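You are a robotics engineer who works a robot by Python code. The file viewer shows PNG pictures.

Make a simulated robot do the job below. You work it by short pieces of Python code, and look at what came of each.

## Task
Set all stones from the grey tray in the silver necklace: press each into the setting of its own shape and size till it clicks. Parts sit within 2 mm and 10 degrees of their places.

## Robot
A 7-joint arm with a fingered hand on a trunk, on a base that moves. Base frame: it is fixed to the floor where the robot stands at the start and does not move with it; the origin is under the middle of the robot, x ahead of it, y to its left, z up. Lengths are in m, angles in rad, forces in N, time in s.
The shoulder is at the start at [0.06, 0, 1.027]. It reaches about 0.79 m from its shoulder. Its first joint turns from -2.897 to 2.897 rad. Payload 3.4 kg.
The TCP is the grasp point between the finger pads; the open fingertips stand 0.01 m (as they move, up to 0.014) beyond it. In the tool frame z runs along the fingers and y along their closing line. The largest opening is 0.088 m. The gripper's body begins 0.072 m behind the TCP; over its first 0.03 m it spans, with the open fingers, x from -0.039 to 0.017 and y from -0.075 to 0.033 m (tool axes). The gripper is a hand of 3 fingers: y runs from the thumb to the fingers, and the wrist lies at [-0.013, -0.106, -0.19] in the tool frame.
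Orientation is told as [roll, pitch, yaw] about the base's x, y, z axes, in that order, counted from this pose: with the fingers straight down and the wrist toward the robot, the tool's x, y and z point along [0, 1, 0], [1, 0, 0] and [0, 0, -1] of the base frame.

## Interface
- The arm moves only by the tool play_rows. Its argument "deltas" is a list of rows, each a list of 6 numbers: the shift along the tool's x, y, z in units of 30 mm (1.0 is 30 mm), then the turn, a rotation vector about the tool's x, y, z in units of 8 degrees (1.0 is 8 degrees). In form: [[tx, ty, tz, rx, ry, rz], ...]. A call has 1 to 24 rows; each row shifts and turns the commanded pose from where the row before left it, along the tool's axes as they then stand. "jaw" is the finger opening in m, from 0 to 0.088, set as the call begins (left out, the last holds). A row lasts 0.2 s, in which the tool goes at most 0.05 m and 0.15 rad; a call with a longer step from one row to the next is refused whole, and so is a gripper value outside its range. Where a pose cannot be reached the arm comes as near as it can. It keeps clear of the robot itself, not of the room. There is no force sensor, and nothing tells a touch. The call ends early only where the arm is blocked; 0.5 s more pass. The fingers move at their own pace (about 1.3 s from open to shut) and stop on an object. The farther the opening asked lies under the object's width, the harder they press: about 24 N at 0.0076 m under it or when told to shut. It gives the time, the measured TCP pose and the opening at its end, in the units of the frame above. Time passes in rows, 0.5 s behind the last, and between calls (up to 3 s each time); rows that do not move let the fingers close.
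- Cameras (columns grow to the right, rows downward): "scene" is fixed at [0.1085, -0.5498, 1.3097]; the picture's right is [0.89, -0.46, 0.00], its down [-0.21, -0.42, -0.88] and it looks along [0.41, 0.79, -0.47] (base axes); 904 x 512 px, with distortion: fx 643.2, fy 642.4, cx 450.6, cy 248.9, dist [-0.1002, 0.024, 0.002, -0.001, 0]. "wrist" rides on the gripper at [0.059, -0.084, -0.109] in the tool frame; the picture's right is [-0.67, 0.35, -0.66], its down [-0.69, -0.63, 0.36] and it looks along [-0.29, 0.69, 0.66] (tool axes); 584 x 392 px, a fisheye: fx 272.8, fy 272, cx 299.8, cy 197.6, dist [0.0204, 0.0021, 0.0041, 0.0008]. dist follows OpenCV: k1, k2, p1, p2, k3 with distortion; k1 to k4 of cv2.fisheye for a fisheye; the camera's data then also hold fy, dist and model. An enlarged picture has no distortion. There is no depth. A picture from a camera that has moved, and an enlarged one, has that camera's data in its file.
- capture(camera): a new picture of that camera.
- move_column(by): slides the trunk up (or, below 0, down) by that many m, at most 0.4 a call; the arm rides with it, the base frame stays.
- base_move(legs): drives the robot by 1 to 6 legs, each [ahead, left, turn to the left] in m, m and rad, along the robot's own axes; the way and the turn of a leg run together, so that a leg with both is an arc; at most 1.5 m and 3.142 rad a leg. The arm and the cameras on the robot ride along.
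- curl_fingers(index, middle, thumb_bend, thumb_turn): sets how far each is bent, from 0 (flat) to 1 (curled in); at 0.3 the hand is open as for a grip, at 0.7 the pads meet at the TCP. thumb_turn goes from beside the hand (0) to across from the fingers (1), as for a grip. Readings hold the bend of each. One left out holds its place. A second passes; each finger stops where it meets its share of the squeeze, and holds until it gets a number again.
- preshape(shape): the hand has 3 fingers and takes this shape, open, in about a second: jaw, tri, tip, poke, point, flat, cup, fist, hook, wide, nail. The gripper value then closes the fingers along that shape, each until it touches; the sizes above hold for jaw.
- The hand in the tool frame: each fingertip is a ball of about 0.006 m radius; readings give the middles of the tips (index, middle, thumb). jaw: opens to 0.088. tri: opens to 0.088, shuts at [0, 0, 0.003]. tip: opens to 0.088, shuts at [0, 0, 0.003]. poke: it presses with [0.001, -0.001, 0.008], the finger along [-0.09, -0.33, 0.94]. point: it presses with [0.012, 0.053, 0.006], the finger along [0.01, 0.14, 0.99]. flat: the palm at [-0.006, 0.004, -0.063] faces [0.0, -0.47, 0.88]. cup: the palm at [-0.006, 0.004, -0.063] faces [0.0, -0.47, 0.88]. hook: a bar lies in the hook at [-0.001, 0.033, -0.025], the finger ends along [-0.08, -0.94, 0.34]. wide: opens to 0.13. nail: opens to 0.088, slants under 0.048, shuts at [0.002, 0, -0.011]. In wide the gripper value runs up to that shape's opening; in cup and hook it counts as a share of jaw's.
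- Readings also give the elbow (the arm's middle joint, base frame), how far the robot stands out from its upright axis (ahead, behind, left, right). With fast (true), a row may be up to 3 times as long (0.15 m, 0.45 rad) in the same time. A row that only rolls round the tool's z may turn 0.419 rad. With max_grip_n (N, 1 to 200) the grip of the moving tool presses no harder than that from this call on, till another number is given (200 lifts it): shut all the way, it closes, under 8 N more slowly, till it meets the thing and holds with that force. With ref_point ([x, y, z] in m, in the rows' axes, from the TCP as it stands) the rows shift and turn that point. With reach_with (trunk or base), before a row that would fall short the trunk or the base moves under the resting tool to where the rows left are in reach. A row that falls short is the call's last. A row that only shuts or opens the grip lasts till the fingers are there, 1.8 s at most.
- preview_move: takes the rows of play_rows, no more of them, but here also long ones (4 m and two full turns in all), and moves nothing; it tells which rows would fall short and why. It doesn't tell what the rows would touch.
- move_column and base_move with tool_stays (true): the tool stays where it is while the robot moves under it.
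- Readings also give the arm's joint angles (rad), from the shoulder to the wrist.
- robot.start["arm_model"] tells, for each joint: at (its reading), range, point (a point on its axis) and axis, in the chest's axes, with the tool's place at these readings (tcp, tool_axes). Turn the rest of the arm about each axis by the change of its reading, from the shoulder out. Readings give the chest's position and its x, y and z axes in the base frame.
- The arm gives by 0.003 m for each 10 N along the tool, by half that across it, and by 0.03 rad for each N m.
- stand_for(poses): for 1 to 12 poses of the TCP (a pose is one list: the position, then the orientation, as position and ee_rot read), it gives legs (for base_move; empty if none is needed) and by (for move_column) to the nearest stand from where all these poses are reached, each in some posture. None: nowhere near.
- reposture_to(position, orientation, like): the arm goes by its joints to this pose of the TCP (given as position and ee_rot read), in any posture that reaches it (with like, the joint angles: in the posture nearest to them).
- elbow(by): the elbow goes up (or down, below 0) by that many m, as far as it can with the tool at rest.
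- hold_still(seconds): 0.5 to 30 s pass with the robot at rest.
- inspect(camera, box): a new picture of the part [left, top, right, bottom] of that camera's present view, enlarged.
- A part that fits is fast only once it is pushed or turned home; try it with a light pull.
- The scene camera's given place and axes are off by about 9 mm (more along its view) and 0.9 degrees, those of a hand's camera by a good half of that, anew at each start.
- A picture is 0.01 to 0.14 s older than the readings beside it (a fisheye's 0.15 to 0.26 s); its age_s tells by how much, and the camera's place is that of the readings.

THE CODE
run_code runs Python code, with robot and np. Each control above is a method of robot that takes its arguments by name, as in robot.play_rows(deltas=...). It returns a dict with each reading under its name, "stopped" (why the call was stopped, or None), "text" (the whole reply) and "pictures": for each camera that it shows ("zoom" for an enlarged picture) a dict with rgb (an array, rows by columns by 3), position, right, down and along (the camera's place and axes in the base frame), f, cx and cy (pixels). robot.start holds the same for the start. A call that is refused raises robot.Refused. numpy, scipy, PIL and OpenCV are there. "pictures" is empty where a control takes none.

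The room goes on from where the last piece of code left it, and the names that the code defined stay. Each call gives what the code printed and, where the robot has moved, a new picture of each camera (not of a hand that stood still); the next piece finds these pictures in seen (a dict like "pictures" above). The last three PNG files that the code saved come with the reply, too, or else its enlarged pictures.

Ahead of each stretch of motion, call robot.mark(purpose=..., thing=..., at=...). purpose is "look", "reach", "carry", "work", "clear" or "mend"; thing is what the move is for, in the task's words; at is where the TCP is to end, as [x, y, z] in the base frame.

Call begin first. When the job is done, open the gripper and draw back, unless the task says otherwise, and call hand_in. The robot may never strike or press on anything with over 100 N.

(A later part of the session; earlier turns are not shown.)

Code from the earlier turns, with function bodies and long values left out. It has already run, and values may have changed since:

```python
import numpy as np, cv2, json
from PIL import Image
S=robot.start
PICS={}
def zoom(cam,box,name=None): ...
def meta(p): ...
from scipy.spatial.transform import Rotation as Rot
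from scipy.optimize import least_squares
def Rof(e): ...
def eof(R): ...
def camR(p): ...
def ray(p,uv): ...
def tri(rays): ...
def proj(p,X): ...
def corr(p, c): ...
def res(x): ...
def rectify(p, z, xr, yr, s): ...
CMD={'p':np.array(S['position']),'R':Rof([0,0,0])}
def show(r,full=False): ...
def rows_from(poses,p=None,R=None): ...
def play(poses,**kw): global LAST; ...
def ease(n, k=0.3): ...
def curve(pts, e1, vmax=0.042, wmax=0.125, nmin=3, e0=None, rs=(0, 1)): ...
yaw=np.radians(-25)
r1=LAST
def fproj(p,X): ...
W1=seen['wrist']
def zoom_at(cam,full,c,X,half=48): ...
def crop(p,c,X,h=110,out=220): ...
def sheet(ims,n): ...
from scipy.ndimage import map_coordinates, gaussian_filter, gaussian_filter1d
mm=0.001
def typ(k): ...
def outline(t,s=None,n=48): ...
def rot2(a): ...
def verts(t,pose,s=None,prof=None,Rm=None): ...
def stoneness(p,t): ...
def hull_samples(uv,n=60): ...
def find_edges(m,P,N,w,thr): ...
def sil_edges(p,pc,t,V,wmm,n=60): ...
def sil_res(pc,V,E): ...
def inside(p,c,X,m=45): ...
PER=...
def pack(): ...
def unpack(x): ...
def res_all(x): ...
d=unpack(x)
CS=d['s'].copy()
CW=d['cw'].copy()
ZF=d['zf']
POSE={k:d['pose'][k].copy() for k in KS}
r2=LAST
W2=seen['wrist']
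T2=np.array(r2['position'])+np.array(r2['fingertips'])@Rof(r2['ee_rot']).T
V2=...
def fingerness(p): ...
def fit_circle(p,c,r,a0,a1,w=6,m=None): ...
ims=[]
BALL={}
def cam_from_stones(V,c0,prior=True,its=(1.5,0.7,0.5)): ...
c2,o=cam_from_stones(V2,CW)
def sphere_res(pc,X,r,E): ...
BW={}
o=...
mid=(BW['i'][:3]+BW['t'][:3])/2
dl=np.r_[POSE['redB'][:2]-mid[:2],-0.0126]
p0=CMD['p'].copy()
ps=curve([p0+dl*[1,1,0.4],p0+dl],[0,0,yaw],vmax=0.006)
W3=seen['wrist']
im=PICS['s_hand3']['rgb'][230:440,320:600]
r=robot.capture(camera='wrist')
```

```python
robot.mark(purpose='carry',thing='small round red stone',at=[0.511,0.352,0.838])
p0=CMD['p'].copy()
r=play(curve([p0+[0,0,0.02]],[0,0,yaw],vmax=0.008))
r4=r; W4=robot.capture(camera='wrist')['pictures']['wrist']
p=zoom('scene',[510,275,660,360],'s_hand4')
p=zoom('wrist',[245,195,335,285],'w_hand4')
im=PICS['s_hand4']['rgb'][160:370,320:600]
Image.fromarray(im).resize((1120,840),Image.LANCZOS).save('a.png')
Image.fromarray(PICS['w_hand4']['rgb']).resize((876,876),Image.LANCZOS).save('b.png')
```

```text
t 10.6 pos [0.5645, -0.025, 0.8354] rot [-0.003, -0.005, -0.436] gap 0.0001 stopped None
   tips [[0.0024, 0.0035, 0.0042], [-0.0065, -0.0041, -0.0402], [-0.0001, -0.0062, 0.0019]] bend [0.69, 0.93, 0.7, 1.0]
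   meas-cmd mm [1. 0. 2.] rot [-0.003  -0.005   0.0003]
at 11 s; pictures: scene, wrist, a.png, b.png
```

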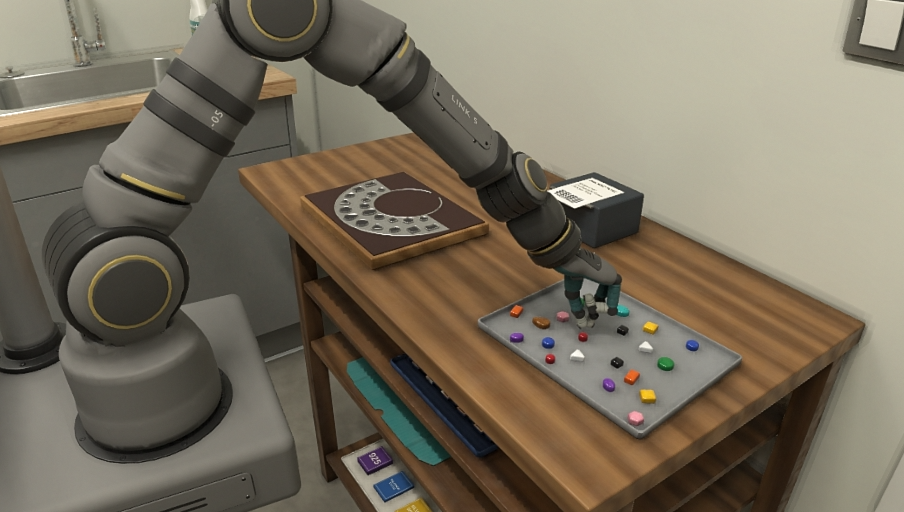

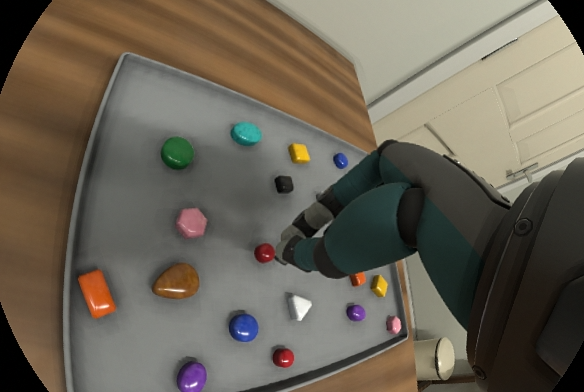

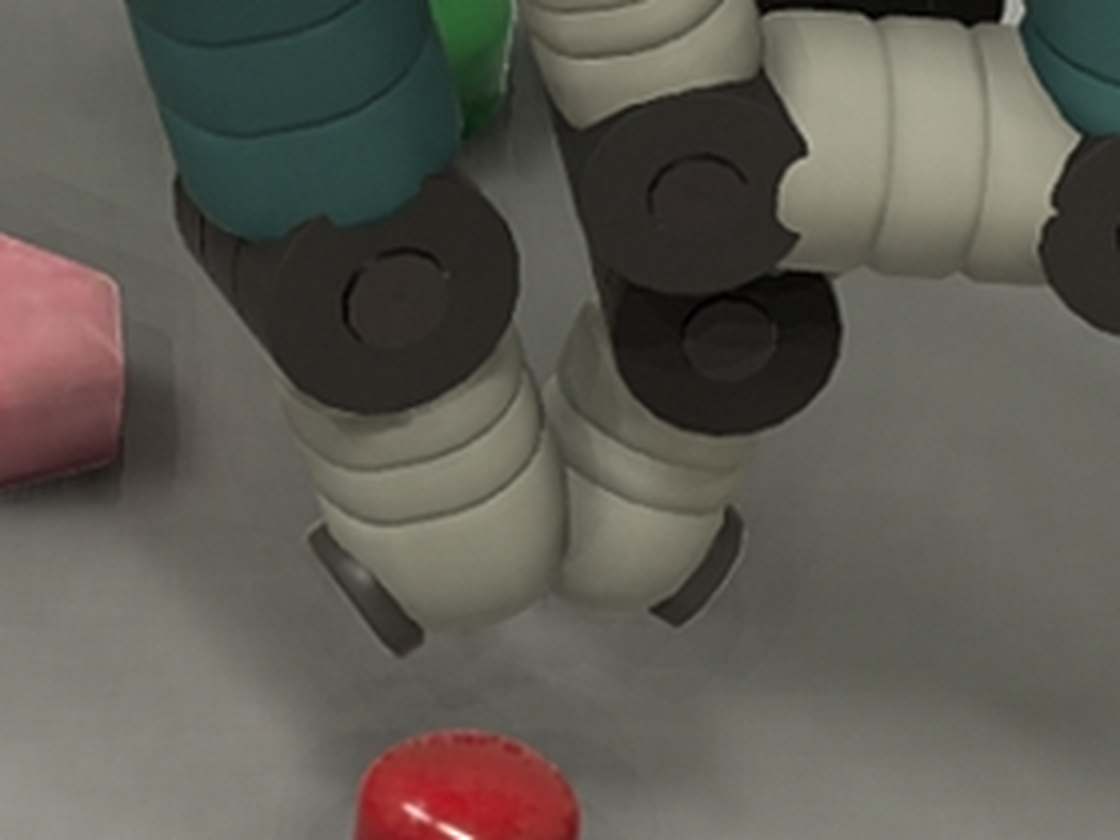

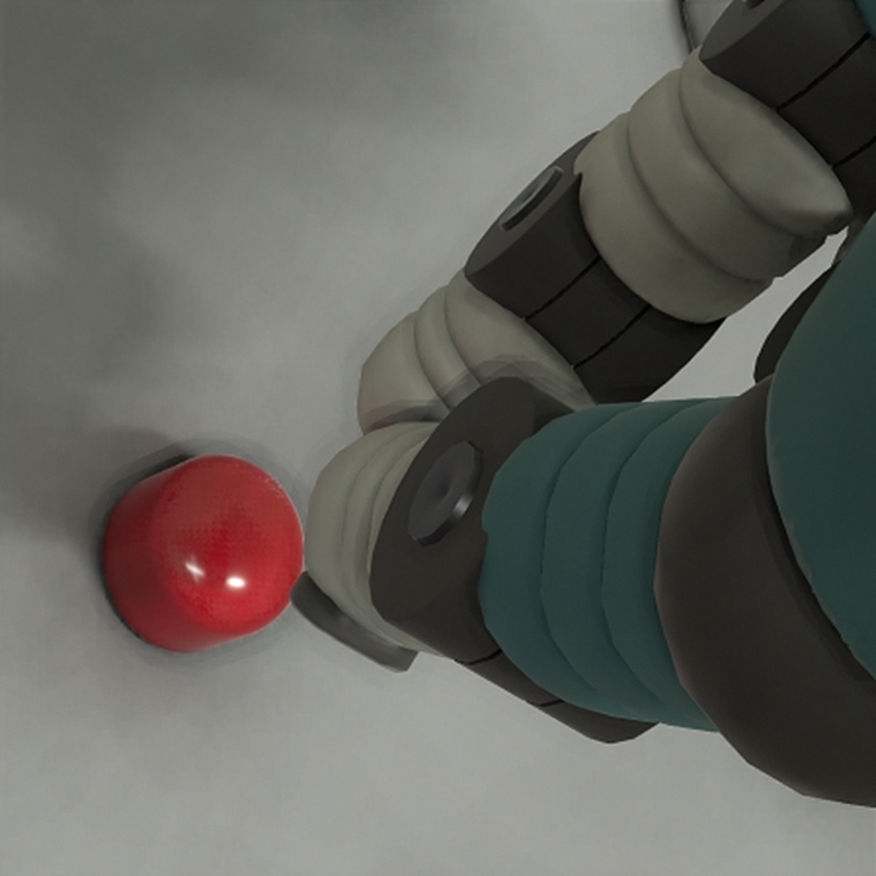

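```python
V4={k:zoom_at('wrist',W4,CW,POSE[k][:3]+[0,0,0.003],half=40) for k in ['orangeA','greenA','pinkA','brown','blueA','redA','teal','blackA','yellowA','purpleB','pinkB','whiteA','yellowB','blueB']}
c4,o=cam_from_stones(V4,CW,its=(2.5,1,0.5)); print((c4-CW).round(4),o.cost,len(o.fun))
def undist(W,X,f=800,n=240):
    # pinhole crop of a fisheye picture about X
    q={k:W[k] for k in('position','right','down','along')}; q['f']=f; q['cx']=q['cy']=0
    u,v=proj(corr(q,CW),X)[0]; q['cx']=n/2-u; q['cy']=n/2-v
    uu,vv=np.meshgrid(np.arange(n),np.arange(n)); D=np.c_[((uu-q['cx'])/f).ravel(),((vv-q['cy'])/f).ravel(),np.ones(n*n)]@camR(q).T
    m=fproj(W,D+W['position']).reshape(n,n,2).astype(np.float32); q['rgb']=cv2.remap(W['rgb'],m[...,0],m[...,1],cv2.INTER_CUBIC); return q
V3={k:undist(W3,POSE[k][:3]+[0,0,0.003],500,200) for k in ['greenA','pinkA','brown','blueA','redA','teal','blackA','yellowA','purpleB','pinkB','whiteA','yellowB','blueB']}
c3,o=cam_from_stones(V3,CW,its=(2.5,1.5,1)); print((c3-CW).round(4),o.cost,len(o.fun))
for W,c in ((W2,c2),(W3,c3),(W4,c4)):
    q=corr(W,c); print(q['position'].round(4),Rot.from_matrix(camR(q)@camR(corr(W2,c2)).T).as_rotvec().round(4))
ims=[]
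B3={}
for nm,key,c,r_,a0,a1 in [('si','s_hand3',(320+650/4,230+512/4),27,70,130),('si2','s_hand3',(320+650/4,230+512/4),27,200,225),('st','s_hand3',(320+308/4,230+515/4),29,-20,110),('wi','w_hand3',(478/1.5,370/1.5),60,165,225),('wt','w_hand3',(372/1.5,598/1.5),70,150,230)]:
    a=np.radians(np.linspace(a0,a1,25)); N=np.c_[np.cos(a),np.sin(a)]
    p=PICS[key]; m=gaussian_filter(p['rgb'][...,1].astype(float),0.7) if nm[0]=='s' else fingerness(p)
    E,ok=find_edges(m,np.array(c)+r_*N,N,4 if nm[0]=='s' else 8,0.4); E=E[ok]; B3[nm]=E
    im=cv2.resize(p['rgb'],None,fx=4,fy=4,interpolation=cv2.INTER_CUBIC)
    for e in E: cv2.circle(im,tuple(int(v*4+1.5) for v in e),2,(0,0,255),-1)
    h=int(r_*4*1.6); u,v=(np.array(c)*4).astype(int); ims.append(cv2.resize(im[v-h:v+h,u-h:u+h],(300,300)))
Image.fromarray(sheet(ims,5)).save('a.png')
for nm,X0,rad in (('i',BW['i'][:3]+dl,0.0057),('t',BW['t'][:3]+dl,0.0061)):
    Es=B3['s'+nm]
    f=lambda x: np.r_[sphere_res(corr(PICS['s_hand3'],CS),x[:3],rad,Es),sphere_res(corr(PICS['w_hand3'],c3),x[:3],rad,B3['w'+nm])]*1000
    o=least_squares(f,X0,loss='soft_l1',f_scale=0.1,x_scale=0.001); print(nm,o.x.round(4),o.fun.std())
def fit_stone(t,pose,views,free=(0,1,3),its=(2.0,1.0,0.5),tilt=False):
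    pose=np.array(pose,float); free=[i for i in free if i!=3 or t in PER]; tl=np.zeros(2)
    def VV(x):
        q=pose.copy(); q[free]=x[:len(free)]
        return verts(t,q,Rm=Rot.from_rotvec([x[-2],x[-1],0]).as_matrix() if tilt else None)
    x=np.r_[pose[free],tl] if tilt else pose[free]; x0=x.copy()
    sc=np.array([0.001 if i<3 else 0.1 for i in free]+([0.1,0.1] if tilt else []))
    for w in its:
        ED=[sil_edges(p,pc,t,VV(x),w) for p,pc in views]
        def f(x):
            V=VV(x); r=[(x-x0)/sc*0.1]
            for (p,pc),(E,s) in zip(views,ED):
                if len(E)>3:
                    e=sil_res(pc,V,E)/np.hypot(0.6,0.05*s); r.append(np.sign(e)*np.sqrt(np.log1p(e*e/2)*2)*0.4)
            return np.concatenate(r)
        o=least_squares(f,x,x_scale=sc); x=o.x
    pose[free]=x[:len(free)]
    return pose,(x[-2:] if tilt else None),o,ED
pr,_,o,_=fit_stone('red',POSE['redB'],[(PICS['s_hand4'],corr(PICS['s_hand4'],CS)),(PICS['w_hand4'],corr(PICS['w_hand4'],c4))],free=(0,1,2),its=(4,2,1,0.5)); print(pr,POSE['redB'],o.cost)
```

```text
[-0.0015  0.0038  0.001  -0.0017  0.0001  0.0009] 38.78935405788249 803
[-0.0018  0.0031  0.0018 -0.0022 -0.0003  0.0012] 47.24373470192793 668
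[0.5124 0.0682 0.938 ] [0. 0. 0.]
[0.5097 0.067  0.9252] [ 0.0006 -0.0008 -0.0003]
[0.5098 0.0666 0.9438] [-0.0004  0.0001  0.    ]
i [ 0.5766 -0.025   0.7936] 0.7173118370551967
t [ 0.5552 -0.0195  0.8103] 0.11985226733561354
[ 0.56367617 -0.02272744  0.80328646  0.01198374] [ 0.56590512 -0.0240822   0.80326983  0.01198374] 1.7312860756731145
at 11 s; pictures: a.png
```

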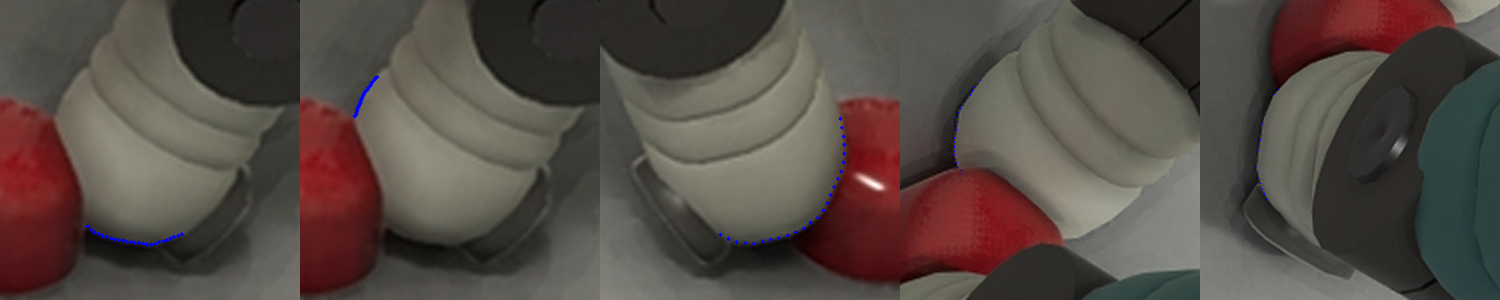

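```python
POSE['redB']=np.r_[pr[:2],ZF,0]
robot.mark(purpose='mend',thing='small round red stone',at=[0.564,-0.023,0.812])
p0=CMD['p'].copy()
r=play(curve([p0+[0,0.0003,-0.0215]],[0,0,yaw],vmax=0.006),jaw=0.019)
def look2(name,sbox,wbox=[245,195,335,285]):
    W=robot.capture(camera='wrist')['pictures']['wrist']
    s=zoom('scene',sbox,'s_'+name); w=zoom('wrist',wbox,'w_'+name); return W,s,w
W5,s5,w5=look2('hand5',[510,275,660,360])
LM=['greenA','pinkA','brown','blueA','redA','teal','blackA','yellowA','purpleB','pinkB','whiteA','yellowB']
V5={k:zoom_at('wrist',W5,CW,POSE[k][:3]+[0,0,0.003],half=40) for k in LM}
c5,o=cam_from_stones(V5,CW,its=(2.5,1,0.5)); print(corr(W5,c5)['position'].round(4),o.cost)
r=play([(CMD['p'],CMD['R'])],jaw=0.0,max_grip_n=2)
W6,s6,w6=look2('hand6',[510,275,660,360])
V6={k:zoom_at('wrist',W6,CW,POSE[k][:3]+[0,0,0.003],half=40) for k in LM}
c6,o=cam_from_stones(V6,CW,its=(2.5,1,0.5)); print(corr(W6,c6)['position'].round(4),o.cost)
def up(im,f): return cv2.resize(im,None,fx=f,fy=f,interpolation=cv2.INTER_CUBIC)
Image.fromarray(np.vstack([up(s['rgb'][280:420,320:600],4) for s in (s5,s6)])).save('a.png')
Image.fromarray(np.hstack([w5['rgb'],w6['rgb']])).save('b.png')
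```

```text
t 12.0 pos [0.5652, -0.0243, 0.8132] rot [-0.001, -0.007, -0.436] gap 0.0197 stopped None
   tips [[-0.0004, 0.0149, 0.0037], [-0.0073, -0.0029, -0.0399], [0.0001, -0.0164, 0.0024]] bend [0.61, 0.93, 0.6, 1.0]
   meas-cmd mm [1.7 0.4 1.3] rot [-0.001  -0.007   0.0003]
[0.5104 0.0671 0.9245] 35.7282578280206
t 12.9 pos [0.5652, -0.0257, 0.8152] rot [0.001, -0.005, -0.438] gap 0.0056 stopped None
   tips [[-0.001, 0.0102, 0.0036], [-0.0073, -0.0029, -0.0399], [0.0002, -0.0107, 0.0033]] bend [0.64, 0.93, 0.66, 1.0]
   meas-cmd mm [ 1.7 -1.   3.3] rot [ 0.001  -0.005  -0.0017]
[0.511  0.0663 0.925 ] 37.59937163298617
at 13 s; pictures: scene, wrist, a.png, b.png
```

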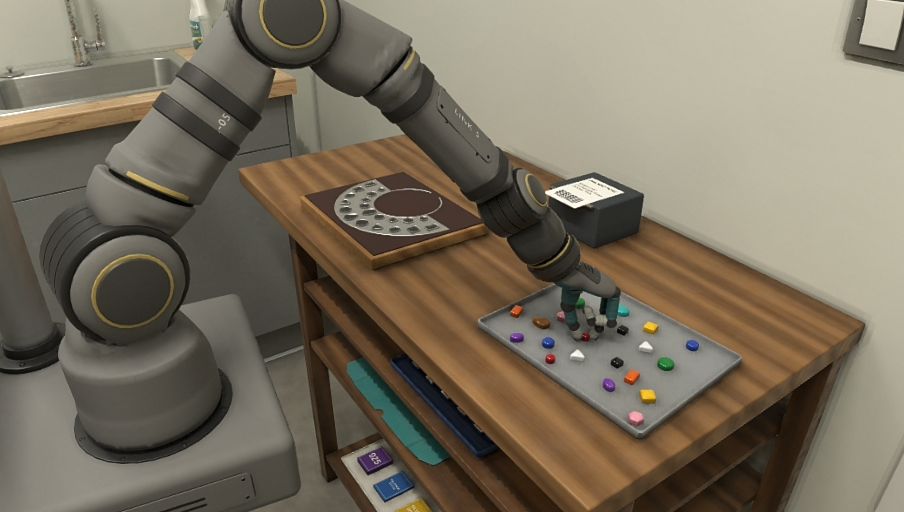

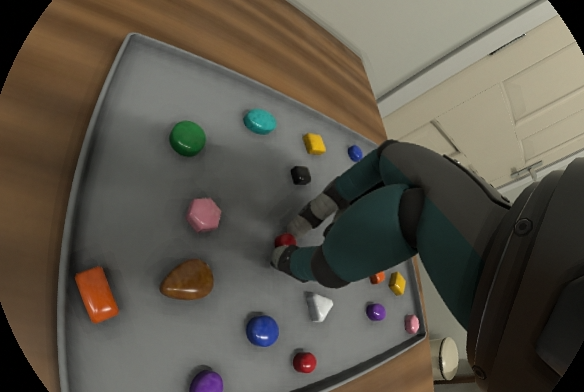

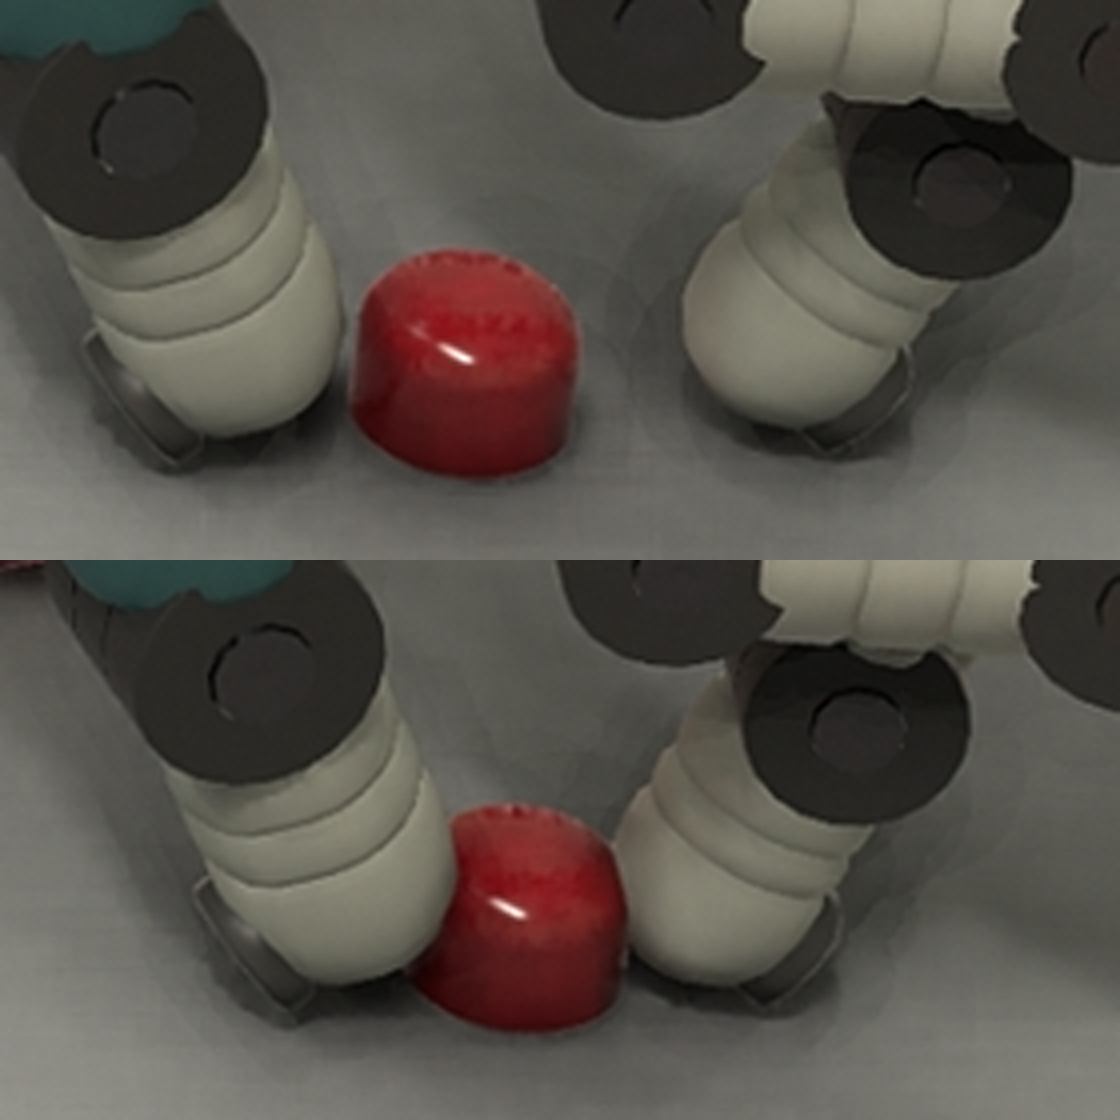

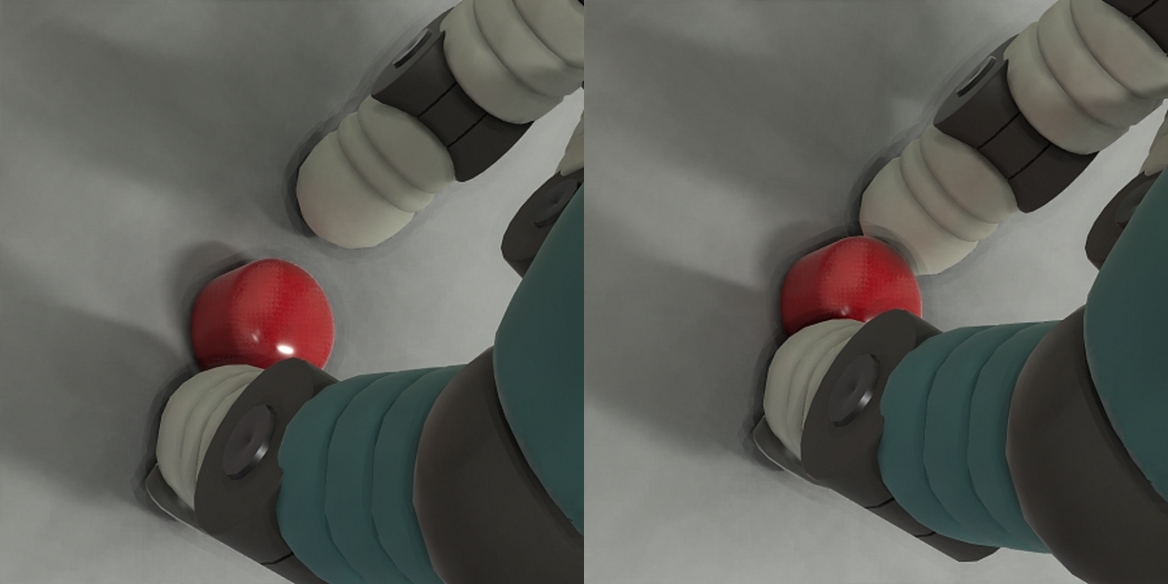

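```python
robot.mark(purpose='carry',thing='small round red stone',at=[0.511,0.352,0.838])
p0=CMD['p'].copy()
r=play(curve([p0+[0,0,0.012]],[0,0,yaw],vmax=0.006))
W7,s7,w7=look2('hand7',[510,275,660,360])
Image.fromarray(up(s7['rgb'][230:420,320:600],4)).save('a.png')
Image.fromarray(np.hstack([w6['rgb'],w7['rgb']])).save('b.png')
```

```text
t 14.2 pos [0.5671, -0.0266, 0.8241] rot [0.0, 0.002, -0.436] gap 0.0003 stopped None
   tips [[0.0011, 0.004, 0.0052], [-0.0073, -0.0029, -0.0399], [0.0003, -0.0079, 0.0031]] bend [0.69, 0.93, 0.69, 1.0]
   meas-cmd mm [ 3.6 -1.9  0.2] rot [0.     0.002  0.0003]
at 14 s; pictures: scene, wrist, a.png, b.png
```

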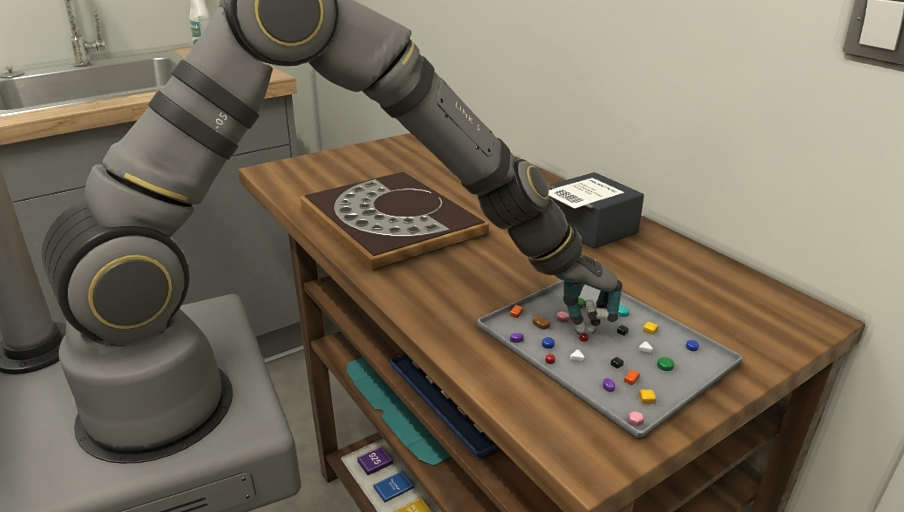

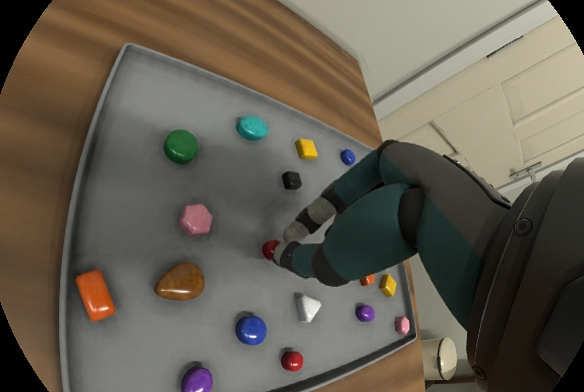

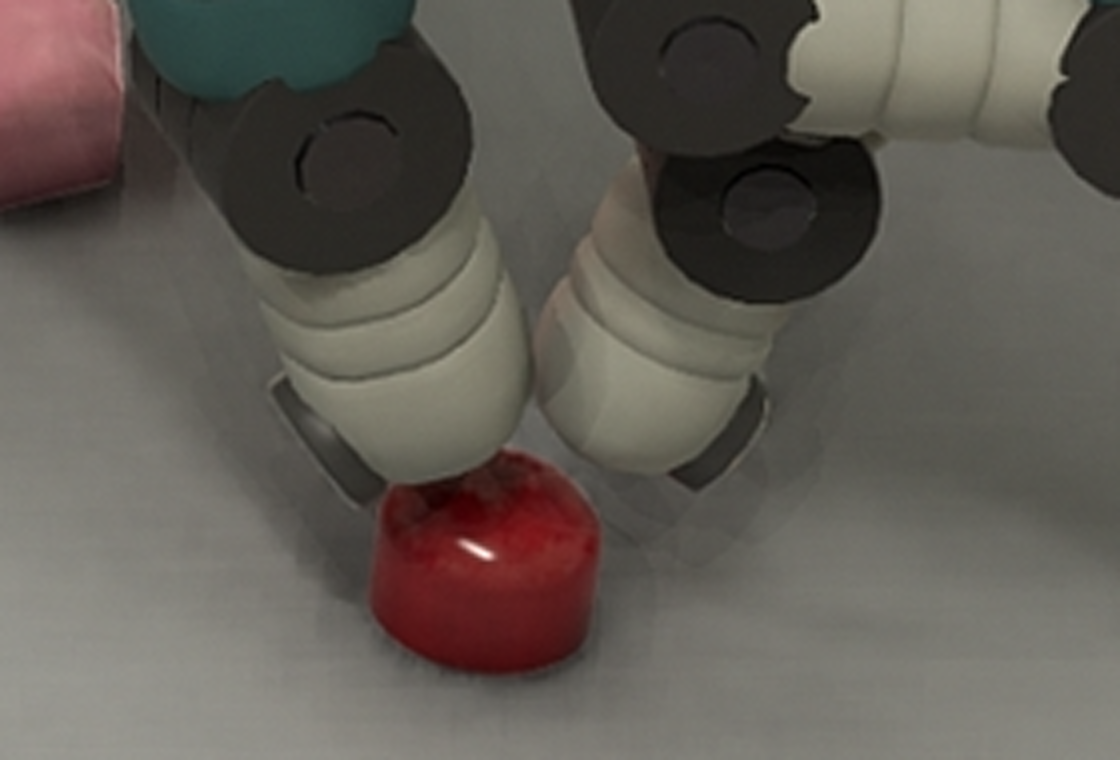

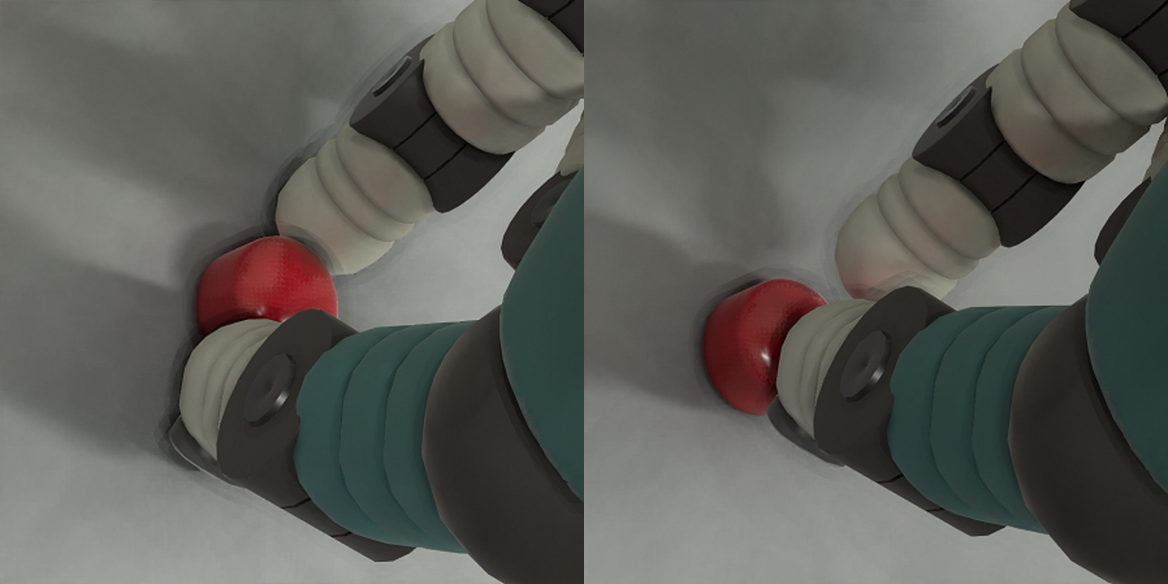

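```python
V7={k:zoom_at('wrist',W7,CW,POSE[k][:3]+[0,0,0.003],half=40) for k in LM}
c7,o=cam_from_stones(V7,CW,its=(2.5,1,0.5)); print(corr(W7,c7)['position'].round(4),o.cost)
pr,_,o,_=fit_stone('red',POSE['redB'],[(s7,corr(s7,CS)),(w7,corr(w7,c7))],free=(0,1),its=(4,2,1,0.5)); print(pr,o.cost); POSE['redB']=pr
robot.mark(purpose='mend',thing='small round red stone',at=[*pr[:2],0.802])
yaw=np.radians(-35)
tx=Rof([0,0,yaw])[:,0]
xy=pr[:2]-0.0017*tx[:2]-[0.0012,-0.0008]
r=play(curve([np.r_[xy,0.834]],[0,0,yaw],vmax=0.008))
r=robot.preshape(shape='nail'); show(r)
p0=CMD['p'].copy()
zs=[0.834,0.833,0.831,0.828,0.824,0.819,0.815,0.813]
r=play([(np.r_[xy,z],CMD['R']) for z in zs],jaw=0.022)
W8,s8,w8=look2('hand8',[510,275,660,360],[250,185,350,285]); r8=r
V8={k:zoom_at('wrist',W8,CW,POSE[k][:3]+[0,0,0.003],half=40) for k in LM}
c8,o=cam_from_stones(V8,CW,its=(2.5,1,0.5)); print(corr(W8,c8)['position'].round(4),o.cost)
Image.fromarray(up(s8['rgb'][180:420,230:700],3)).save('a.png')
Image.fromarray(up(w8['rgb'],2)).save('b.png')
```

```text
[0.5115 0.0657 0.9352] 35.391563343240065
[ 0.56495263 -0.02291373  0.80326983  0.        ] 1.7069677024400847
t 15.4 pos [0.5659, -0.0236, 0.8344] rot [0.001, 0.002, -0.611] gap 0.0003 stopped None
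   tips [[0.0025, 0.003, 0.0033], [-0.0075, -0.0027, -0.0423], [-0.0003, -0.006, 0.0027]] bend [0.69, 0.95, 0.7, 1.0]
   meas-cmd mm [ 3.1 -0.1  0.4] rot [ 0.001   0.002  -0.0001]
t 16.3 pos [0.5659, -0.0233, 0.8343] rot [0.0, 0.002, -0.611] gap 0.0816 stopped None
   tips [[0.0003, 0.0474, 0.0019], [-0.0064, -0.0033, -0.04], [0.0002, -0.0475, 0.0021]] bend [0.31, 0.93, 0.33, 0.97]
t 19.9 pos [0.5635, -0.0242, 0.8128] rot [0.0, 0.002, -0.611] gap 0.0221 stopped None
   tips [[0.0029, 0.0163, -0.0095], [-0.0064, -0.0033, -0.04], [0.002, -0.0182, -0.0111]] bend [0.71, 0.93, 0.5, 1.0]
   meas-cmd mm [ 0.7 -0.7 -0.2] rot [ 0.      0.002  -0.0001]
[0.5262 0.0755 0.9247] 24.6955195277864
at 20 s; pictures: scene, wrist, a.png, b.png
```

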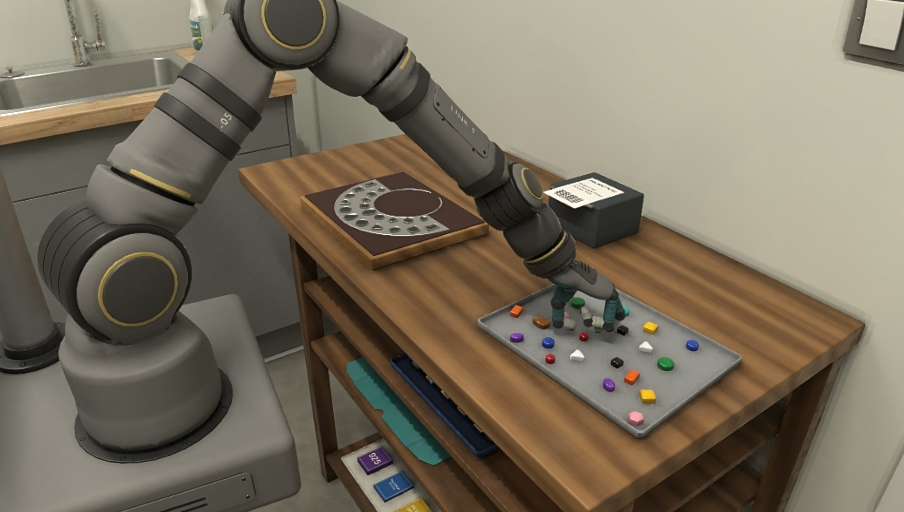

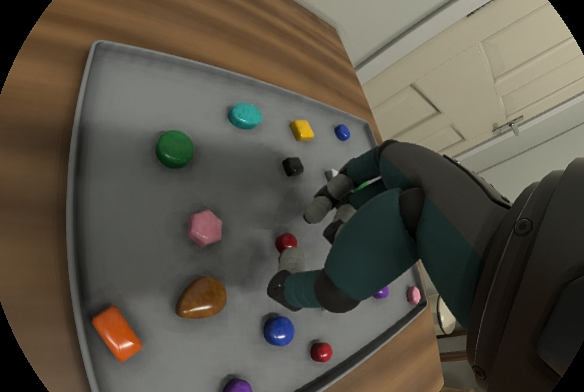

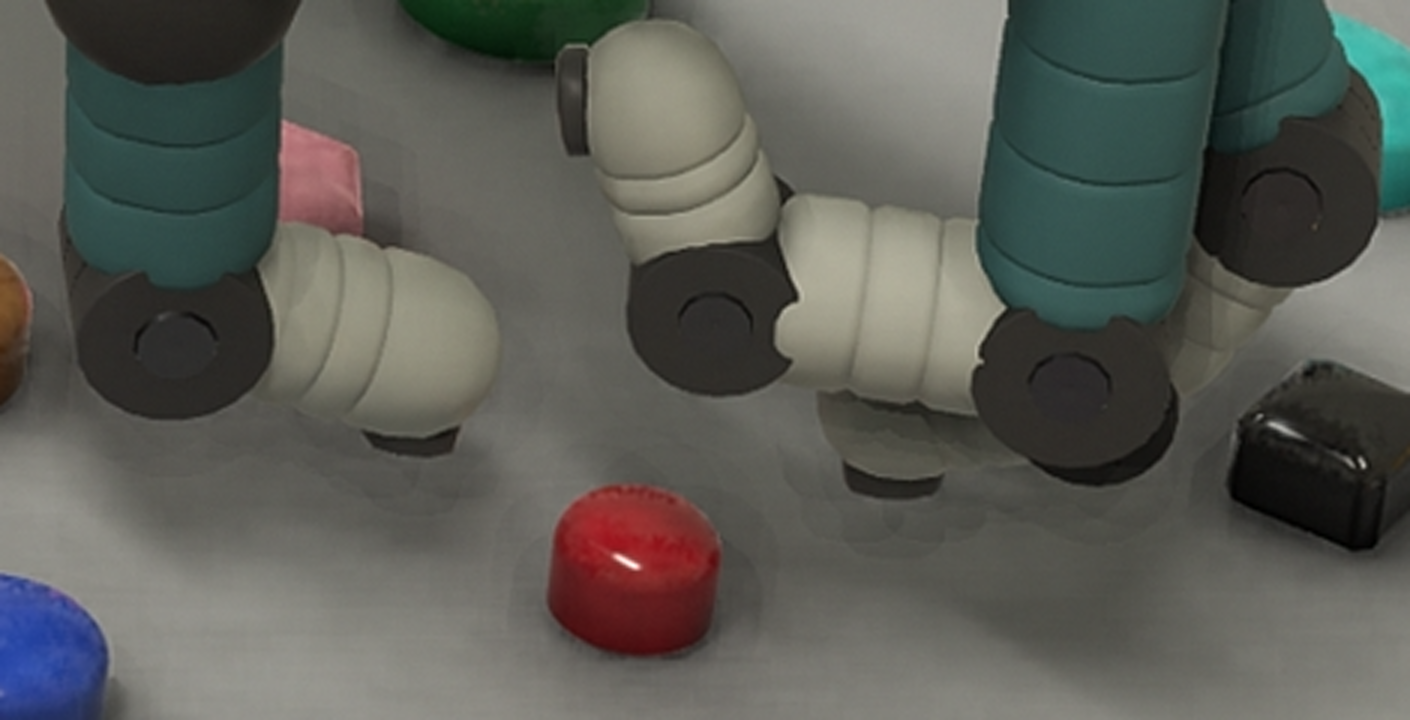

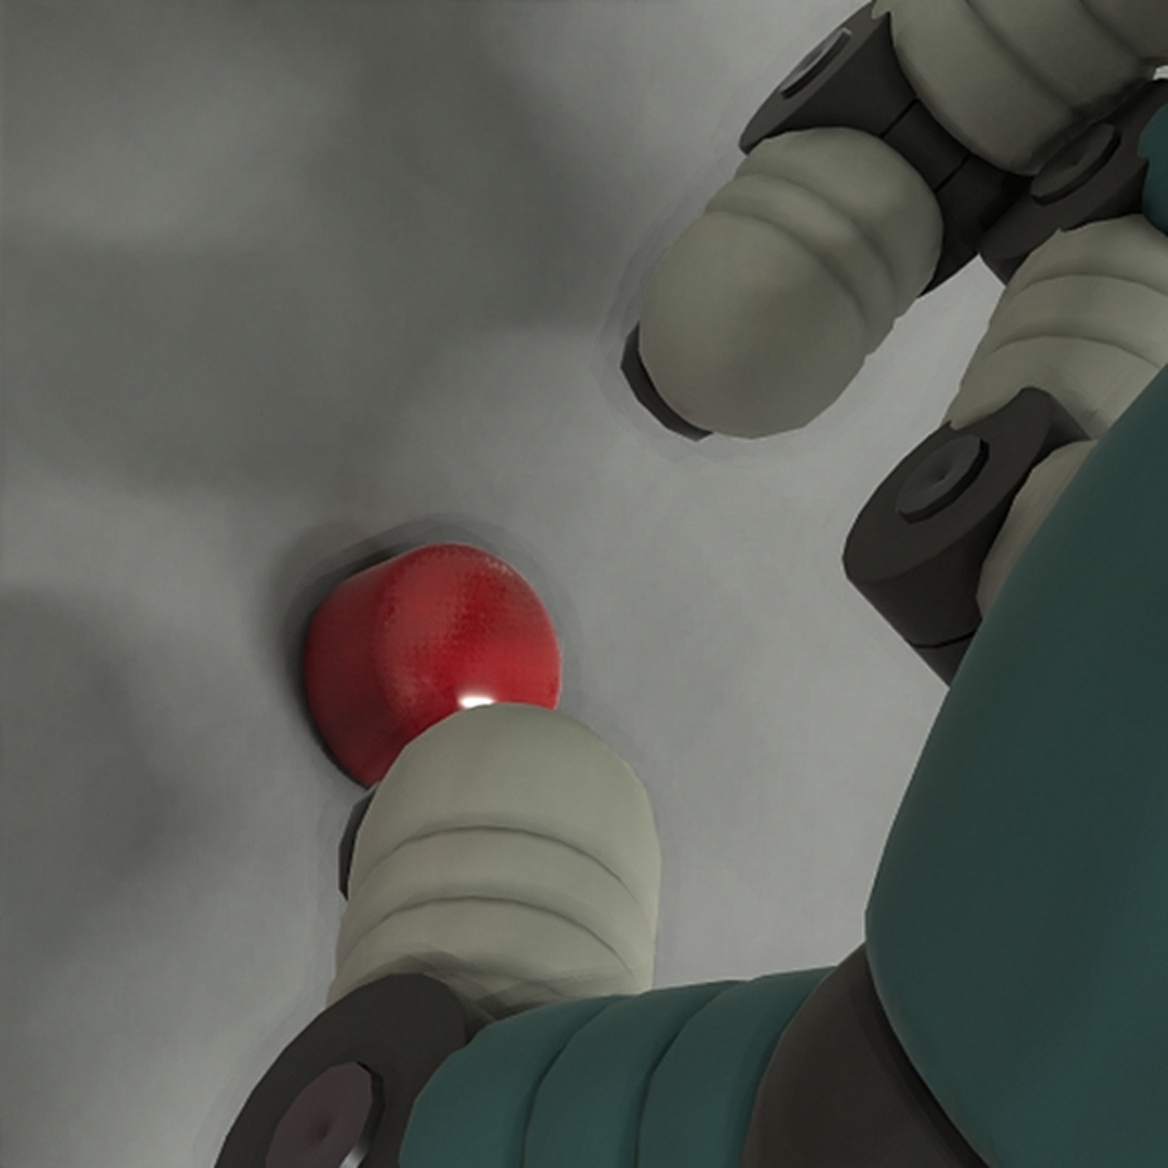

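```python
def ball_edges(p,pc,X,rad,a0,a1,w,m=None):
    # edge points of a ball's outline between image angles a0..a1
    v=X-pc['position']; dist=np.linalg.norm(v); v/=dist
    e1=np.cross(np.array(pc['down']),v); e1/=np.linalg.norm(e1); e2=np.cross(v,e1)
    a=np.radians(np.linspace(a0,a1,30)); P=proj(pc,X+rad*(np.cos(a)[:,None]*e1+np.sin(a)[:,None]*e2)); c=proj(pc,X)[0]
    N=P-c; N/=np.linalg.norm(N,axis=1)[:,None]; s=pc['f']/dist*mm
    E,ok=find_edges(fingerness(p) if m is None else m,P,N,max(2.5,w*s),0.4); return E[ok]
def fit_ball(X,rad,views,its=(1.5,0.8,0.5)):
    X0=X.copy()
    for w in its:
        ED=[ball_edges(p,pc,X,rad,a0,a1,w) for p,pc,a0,a1 in views]
        f=lambda x: np.concatenate([sphere_res(pc,x,rad,E)*1000 for (p,pc,_,_),E in zip(views,ED)]+[(x-X0)*50])
        o=least_squares(f,X,loss='soft_l1',f_scale=0.1,x_scale=0.001); X=o.x
    return X,o.fun.std(),ED
sc8,wc8=corr(s8,CS),corr(w8,c8)
Xi=tri([ray(sc8,(230+900/3,180+395/3)),ray(wc8,(377,160))]); Xt=tri([ray(sc8,(230+410/3,180+342/3)),ray(wc8,(255,425))]); print(Xi,Xt)
bi,e1,E1=fit_ball(Xi[0],0.0057,[(s8,sc8,120,170),(w8,wc8,20,100),(w8,wc8,180,230)]); bt,e2,E2=fit_ball(Xt[0],0.0061,[(s8,sc8,-80,50),(w8,wc8,-150,-10)])
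print(bi.round(4),e1,bt.round(4),e2,(bi+bt)/2-POSE['redB'][:3])
print(np.array(r8['position'])+np.array(r8['fingertips'])@Rof(r8['ee_rot']).T)
def draw(p,pts,f=2,col=(255,0,255)):
    im=up(p['rgb'],f).copy()
    for E in pts:
        for e in E: cv2.circle(im,tuple(int(round(v*f+(f-1)/2)) for v in e),1,col,-1)
    return im
Image.fromarray(draw(s8,[E1[0],E2[0]],3)[540:1260,690:2100]).save('a.png'); Image.fromarray(draw(w8,[E1[1],E1[2],E2[1]],1)).save('b.png')
```

```text
(array([ 0.57973873, -0.03207145,  0.82309221]), [np.float64(0.00012771666742381087), np.float64(0.00012771666742397977)]) (array([ 0.55139161, -0.01189439,  0.82378966]), [np.float64(0.00012078597179129751), np.float64(0.00012078597179116325)])
[ 0.5794 -0.0319  0.8228] 0.1197787513963553 [ 0.5518 -0.012   0.8236] 0.14307671554662674 [0.00064578 0.00094624 0.01992124]
[[ 0.57853015 -0.03118666  0.82226738]
 [ 0.55719099 -0.02759481  0.85280652]
 [ 0.54975843 -0.01213351  0.82393638]]
at 20 s; pictures: a.png, b.png
```

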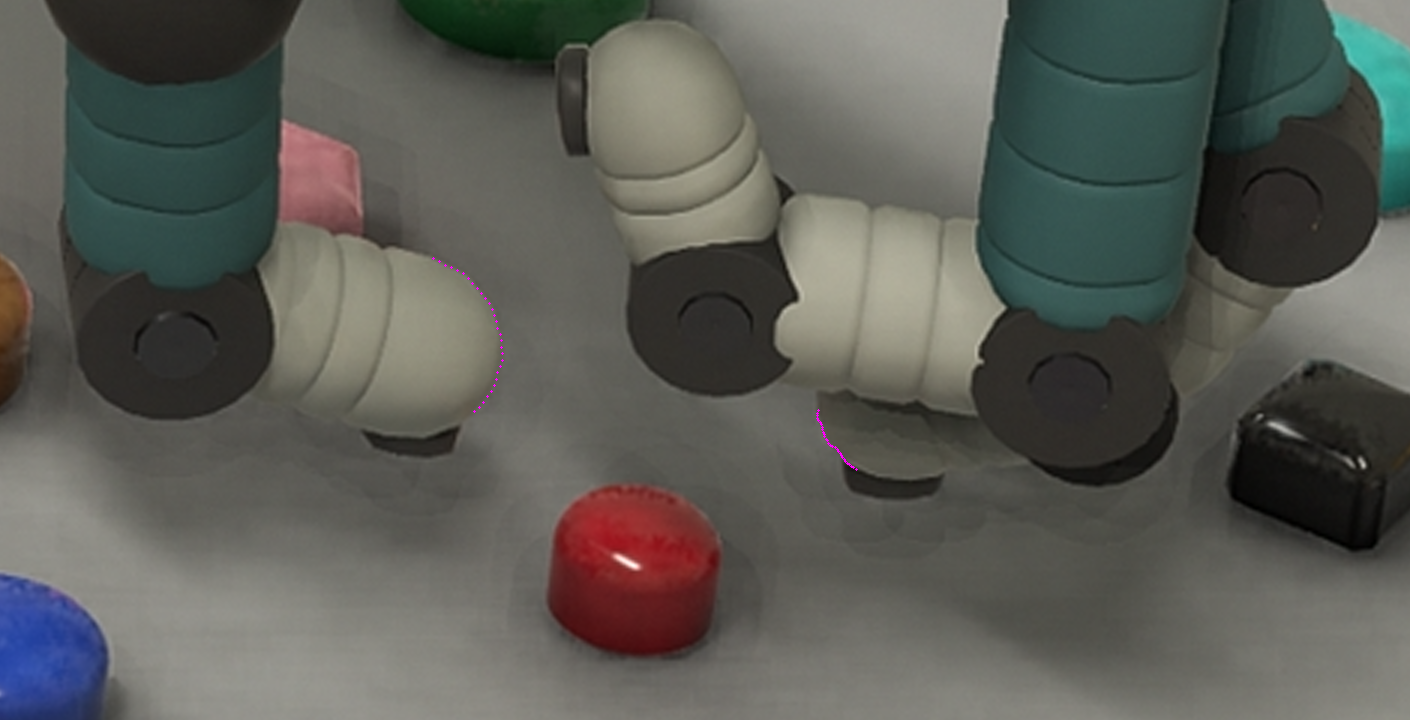

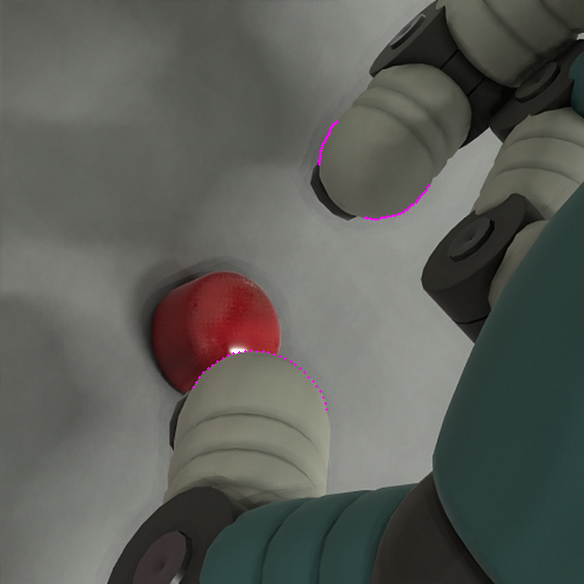

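```python
mid=(bi+bt)/2
dl=np.r_[POSE['redB'][:2]-mid[:2],-0.0138]
p0=CMD['p'].copy()
r=play(curve([p0+dl*[1,1,0.4],p0+dl],[0,0,yaw],vmax=0.006))
def camfix(W,keys=None,c0=None):
    V={k:zoom_at('wrist',W,CW,POSE[k][:3]+[0,0,0.003],half=40) for k in (keys or LM)}
    c,o=cam_from_stones(V,CW,its=(2.5,1,0.5)); print('   cam',corr(W,c)['position'].round(4),round(o.cost)); return c
WB=[250,185,350,285]; SB=[510,275,660,360]
W9,s9,w9=look2('hand9',SB,WB); c9=camfix(W9)
r=play([(CMD['p'],CMD['R'])],jaw=0.0,max_grip_n=5)
W10,s10,w10=look2('hand10',SB,WB); c10=camfix(W10)
robot.mark(purpose='carry',thing='small round red stone',at=[0.511,0.352,0.83])
p0=CMD['p'].copy()
r=play([(p0+[0,0,z],CMD['R']) for z in (0.006,0.014,0.02)])
W11,s11,w11=look2('hand11',SB,WB); c11=camfix(W11)
Image.fromarray(np.vstack([up(s9['rgb'][290:420,270:660],3),up(s10['rgb'][290:420,270:660],3),up(s11['rgb'][220:420,270:660],3)])).save('a.png')
Image.fromarray(np.hstack([w9['rgb'],w10['rgb'],w11['rgb']])).save('b.png')
```

```text
t 21.1 pos [0.5631, -0.0246, 0.8008] rot [0.0, 0.002, -0.611] gap 0.0221 stopped None
   tips [[0.0029, 0.0163, -0.0095], [-0.0064, -0.0033, -0.04], [0.002, -0.0182, -0.0111]] bend [0.71, 0.93, 0.5, 1.0]
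   meas-cmd mm [ 1.  -0.1  1.6] rot [ 0.      0.002  -0.0001]
   cam [0.5252 0.075  0.9131] 29
t 22.7 pos [0.5635, -0.0244, 0.801] rot [0.001, 0.002, -0.611] gap 0.0077 stopped None
   tips [[0.003, 0.0077, -0.011], [-0.0074, -0.0031, -0.0449], [0.0019, -0.0113, -0.0124]] bend [0.74, 0.97, 0.5, 1.0]
   meas-cmd mm [1.4 0.1 1.8] rot [ 0.001   0.002  -0.0001]
   cam [0.5246 0.0748 0.912 ] 29
t 23.7 pos [0.564, -0.0259, 0.819] rot [0.001, 0.002, -0.611] gap 0.006 stopped None
   tips [[0.0027, 0.0069, -0.0109], [-0.0074, -0.0031, -0.0449], [0.0019, -0.0132, -0.0112]] bend [0.75, 0.97, 0.5, 1.0]
   meas-cmd mm [ 1.9 -1.4 -0.2] rot [ 0.001   0.002  -0.0001]
   cam [0.5253 0.0741 0.9278] 30
at 24 s; pictures: scene, wrist, a.png, b.png
```

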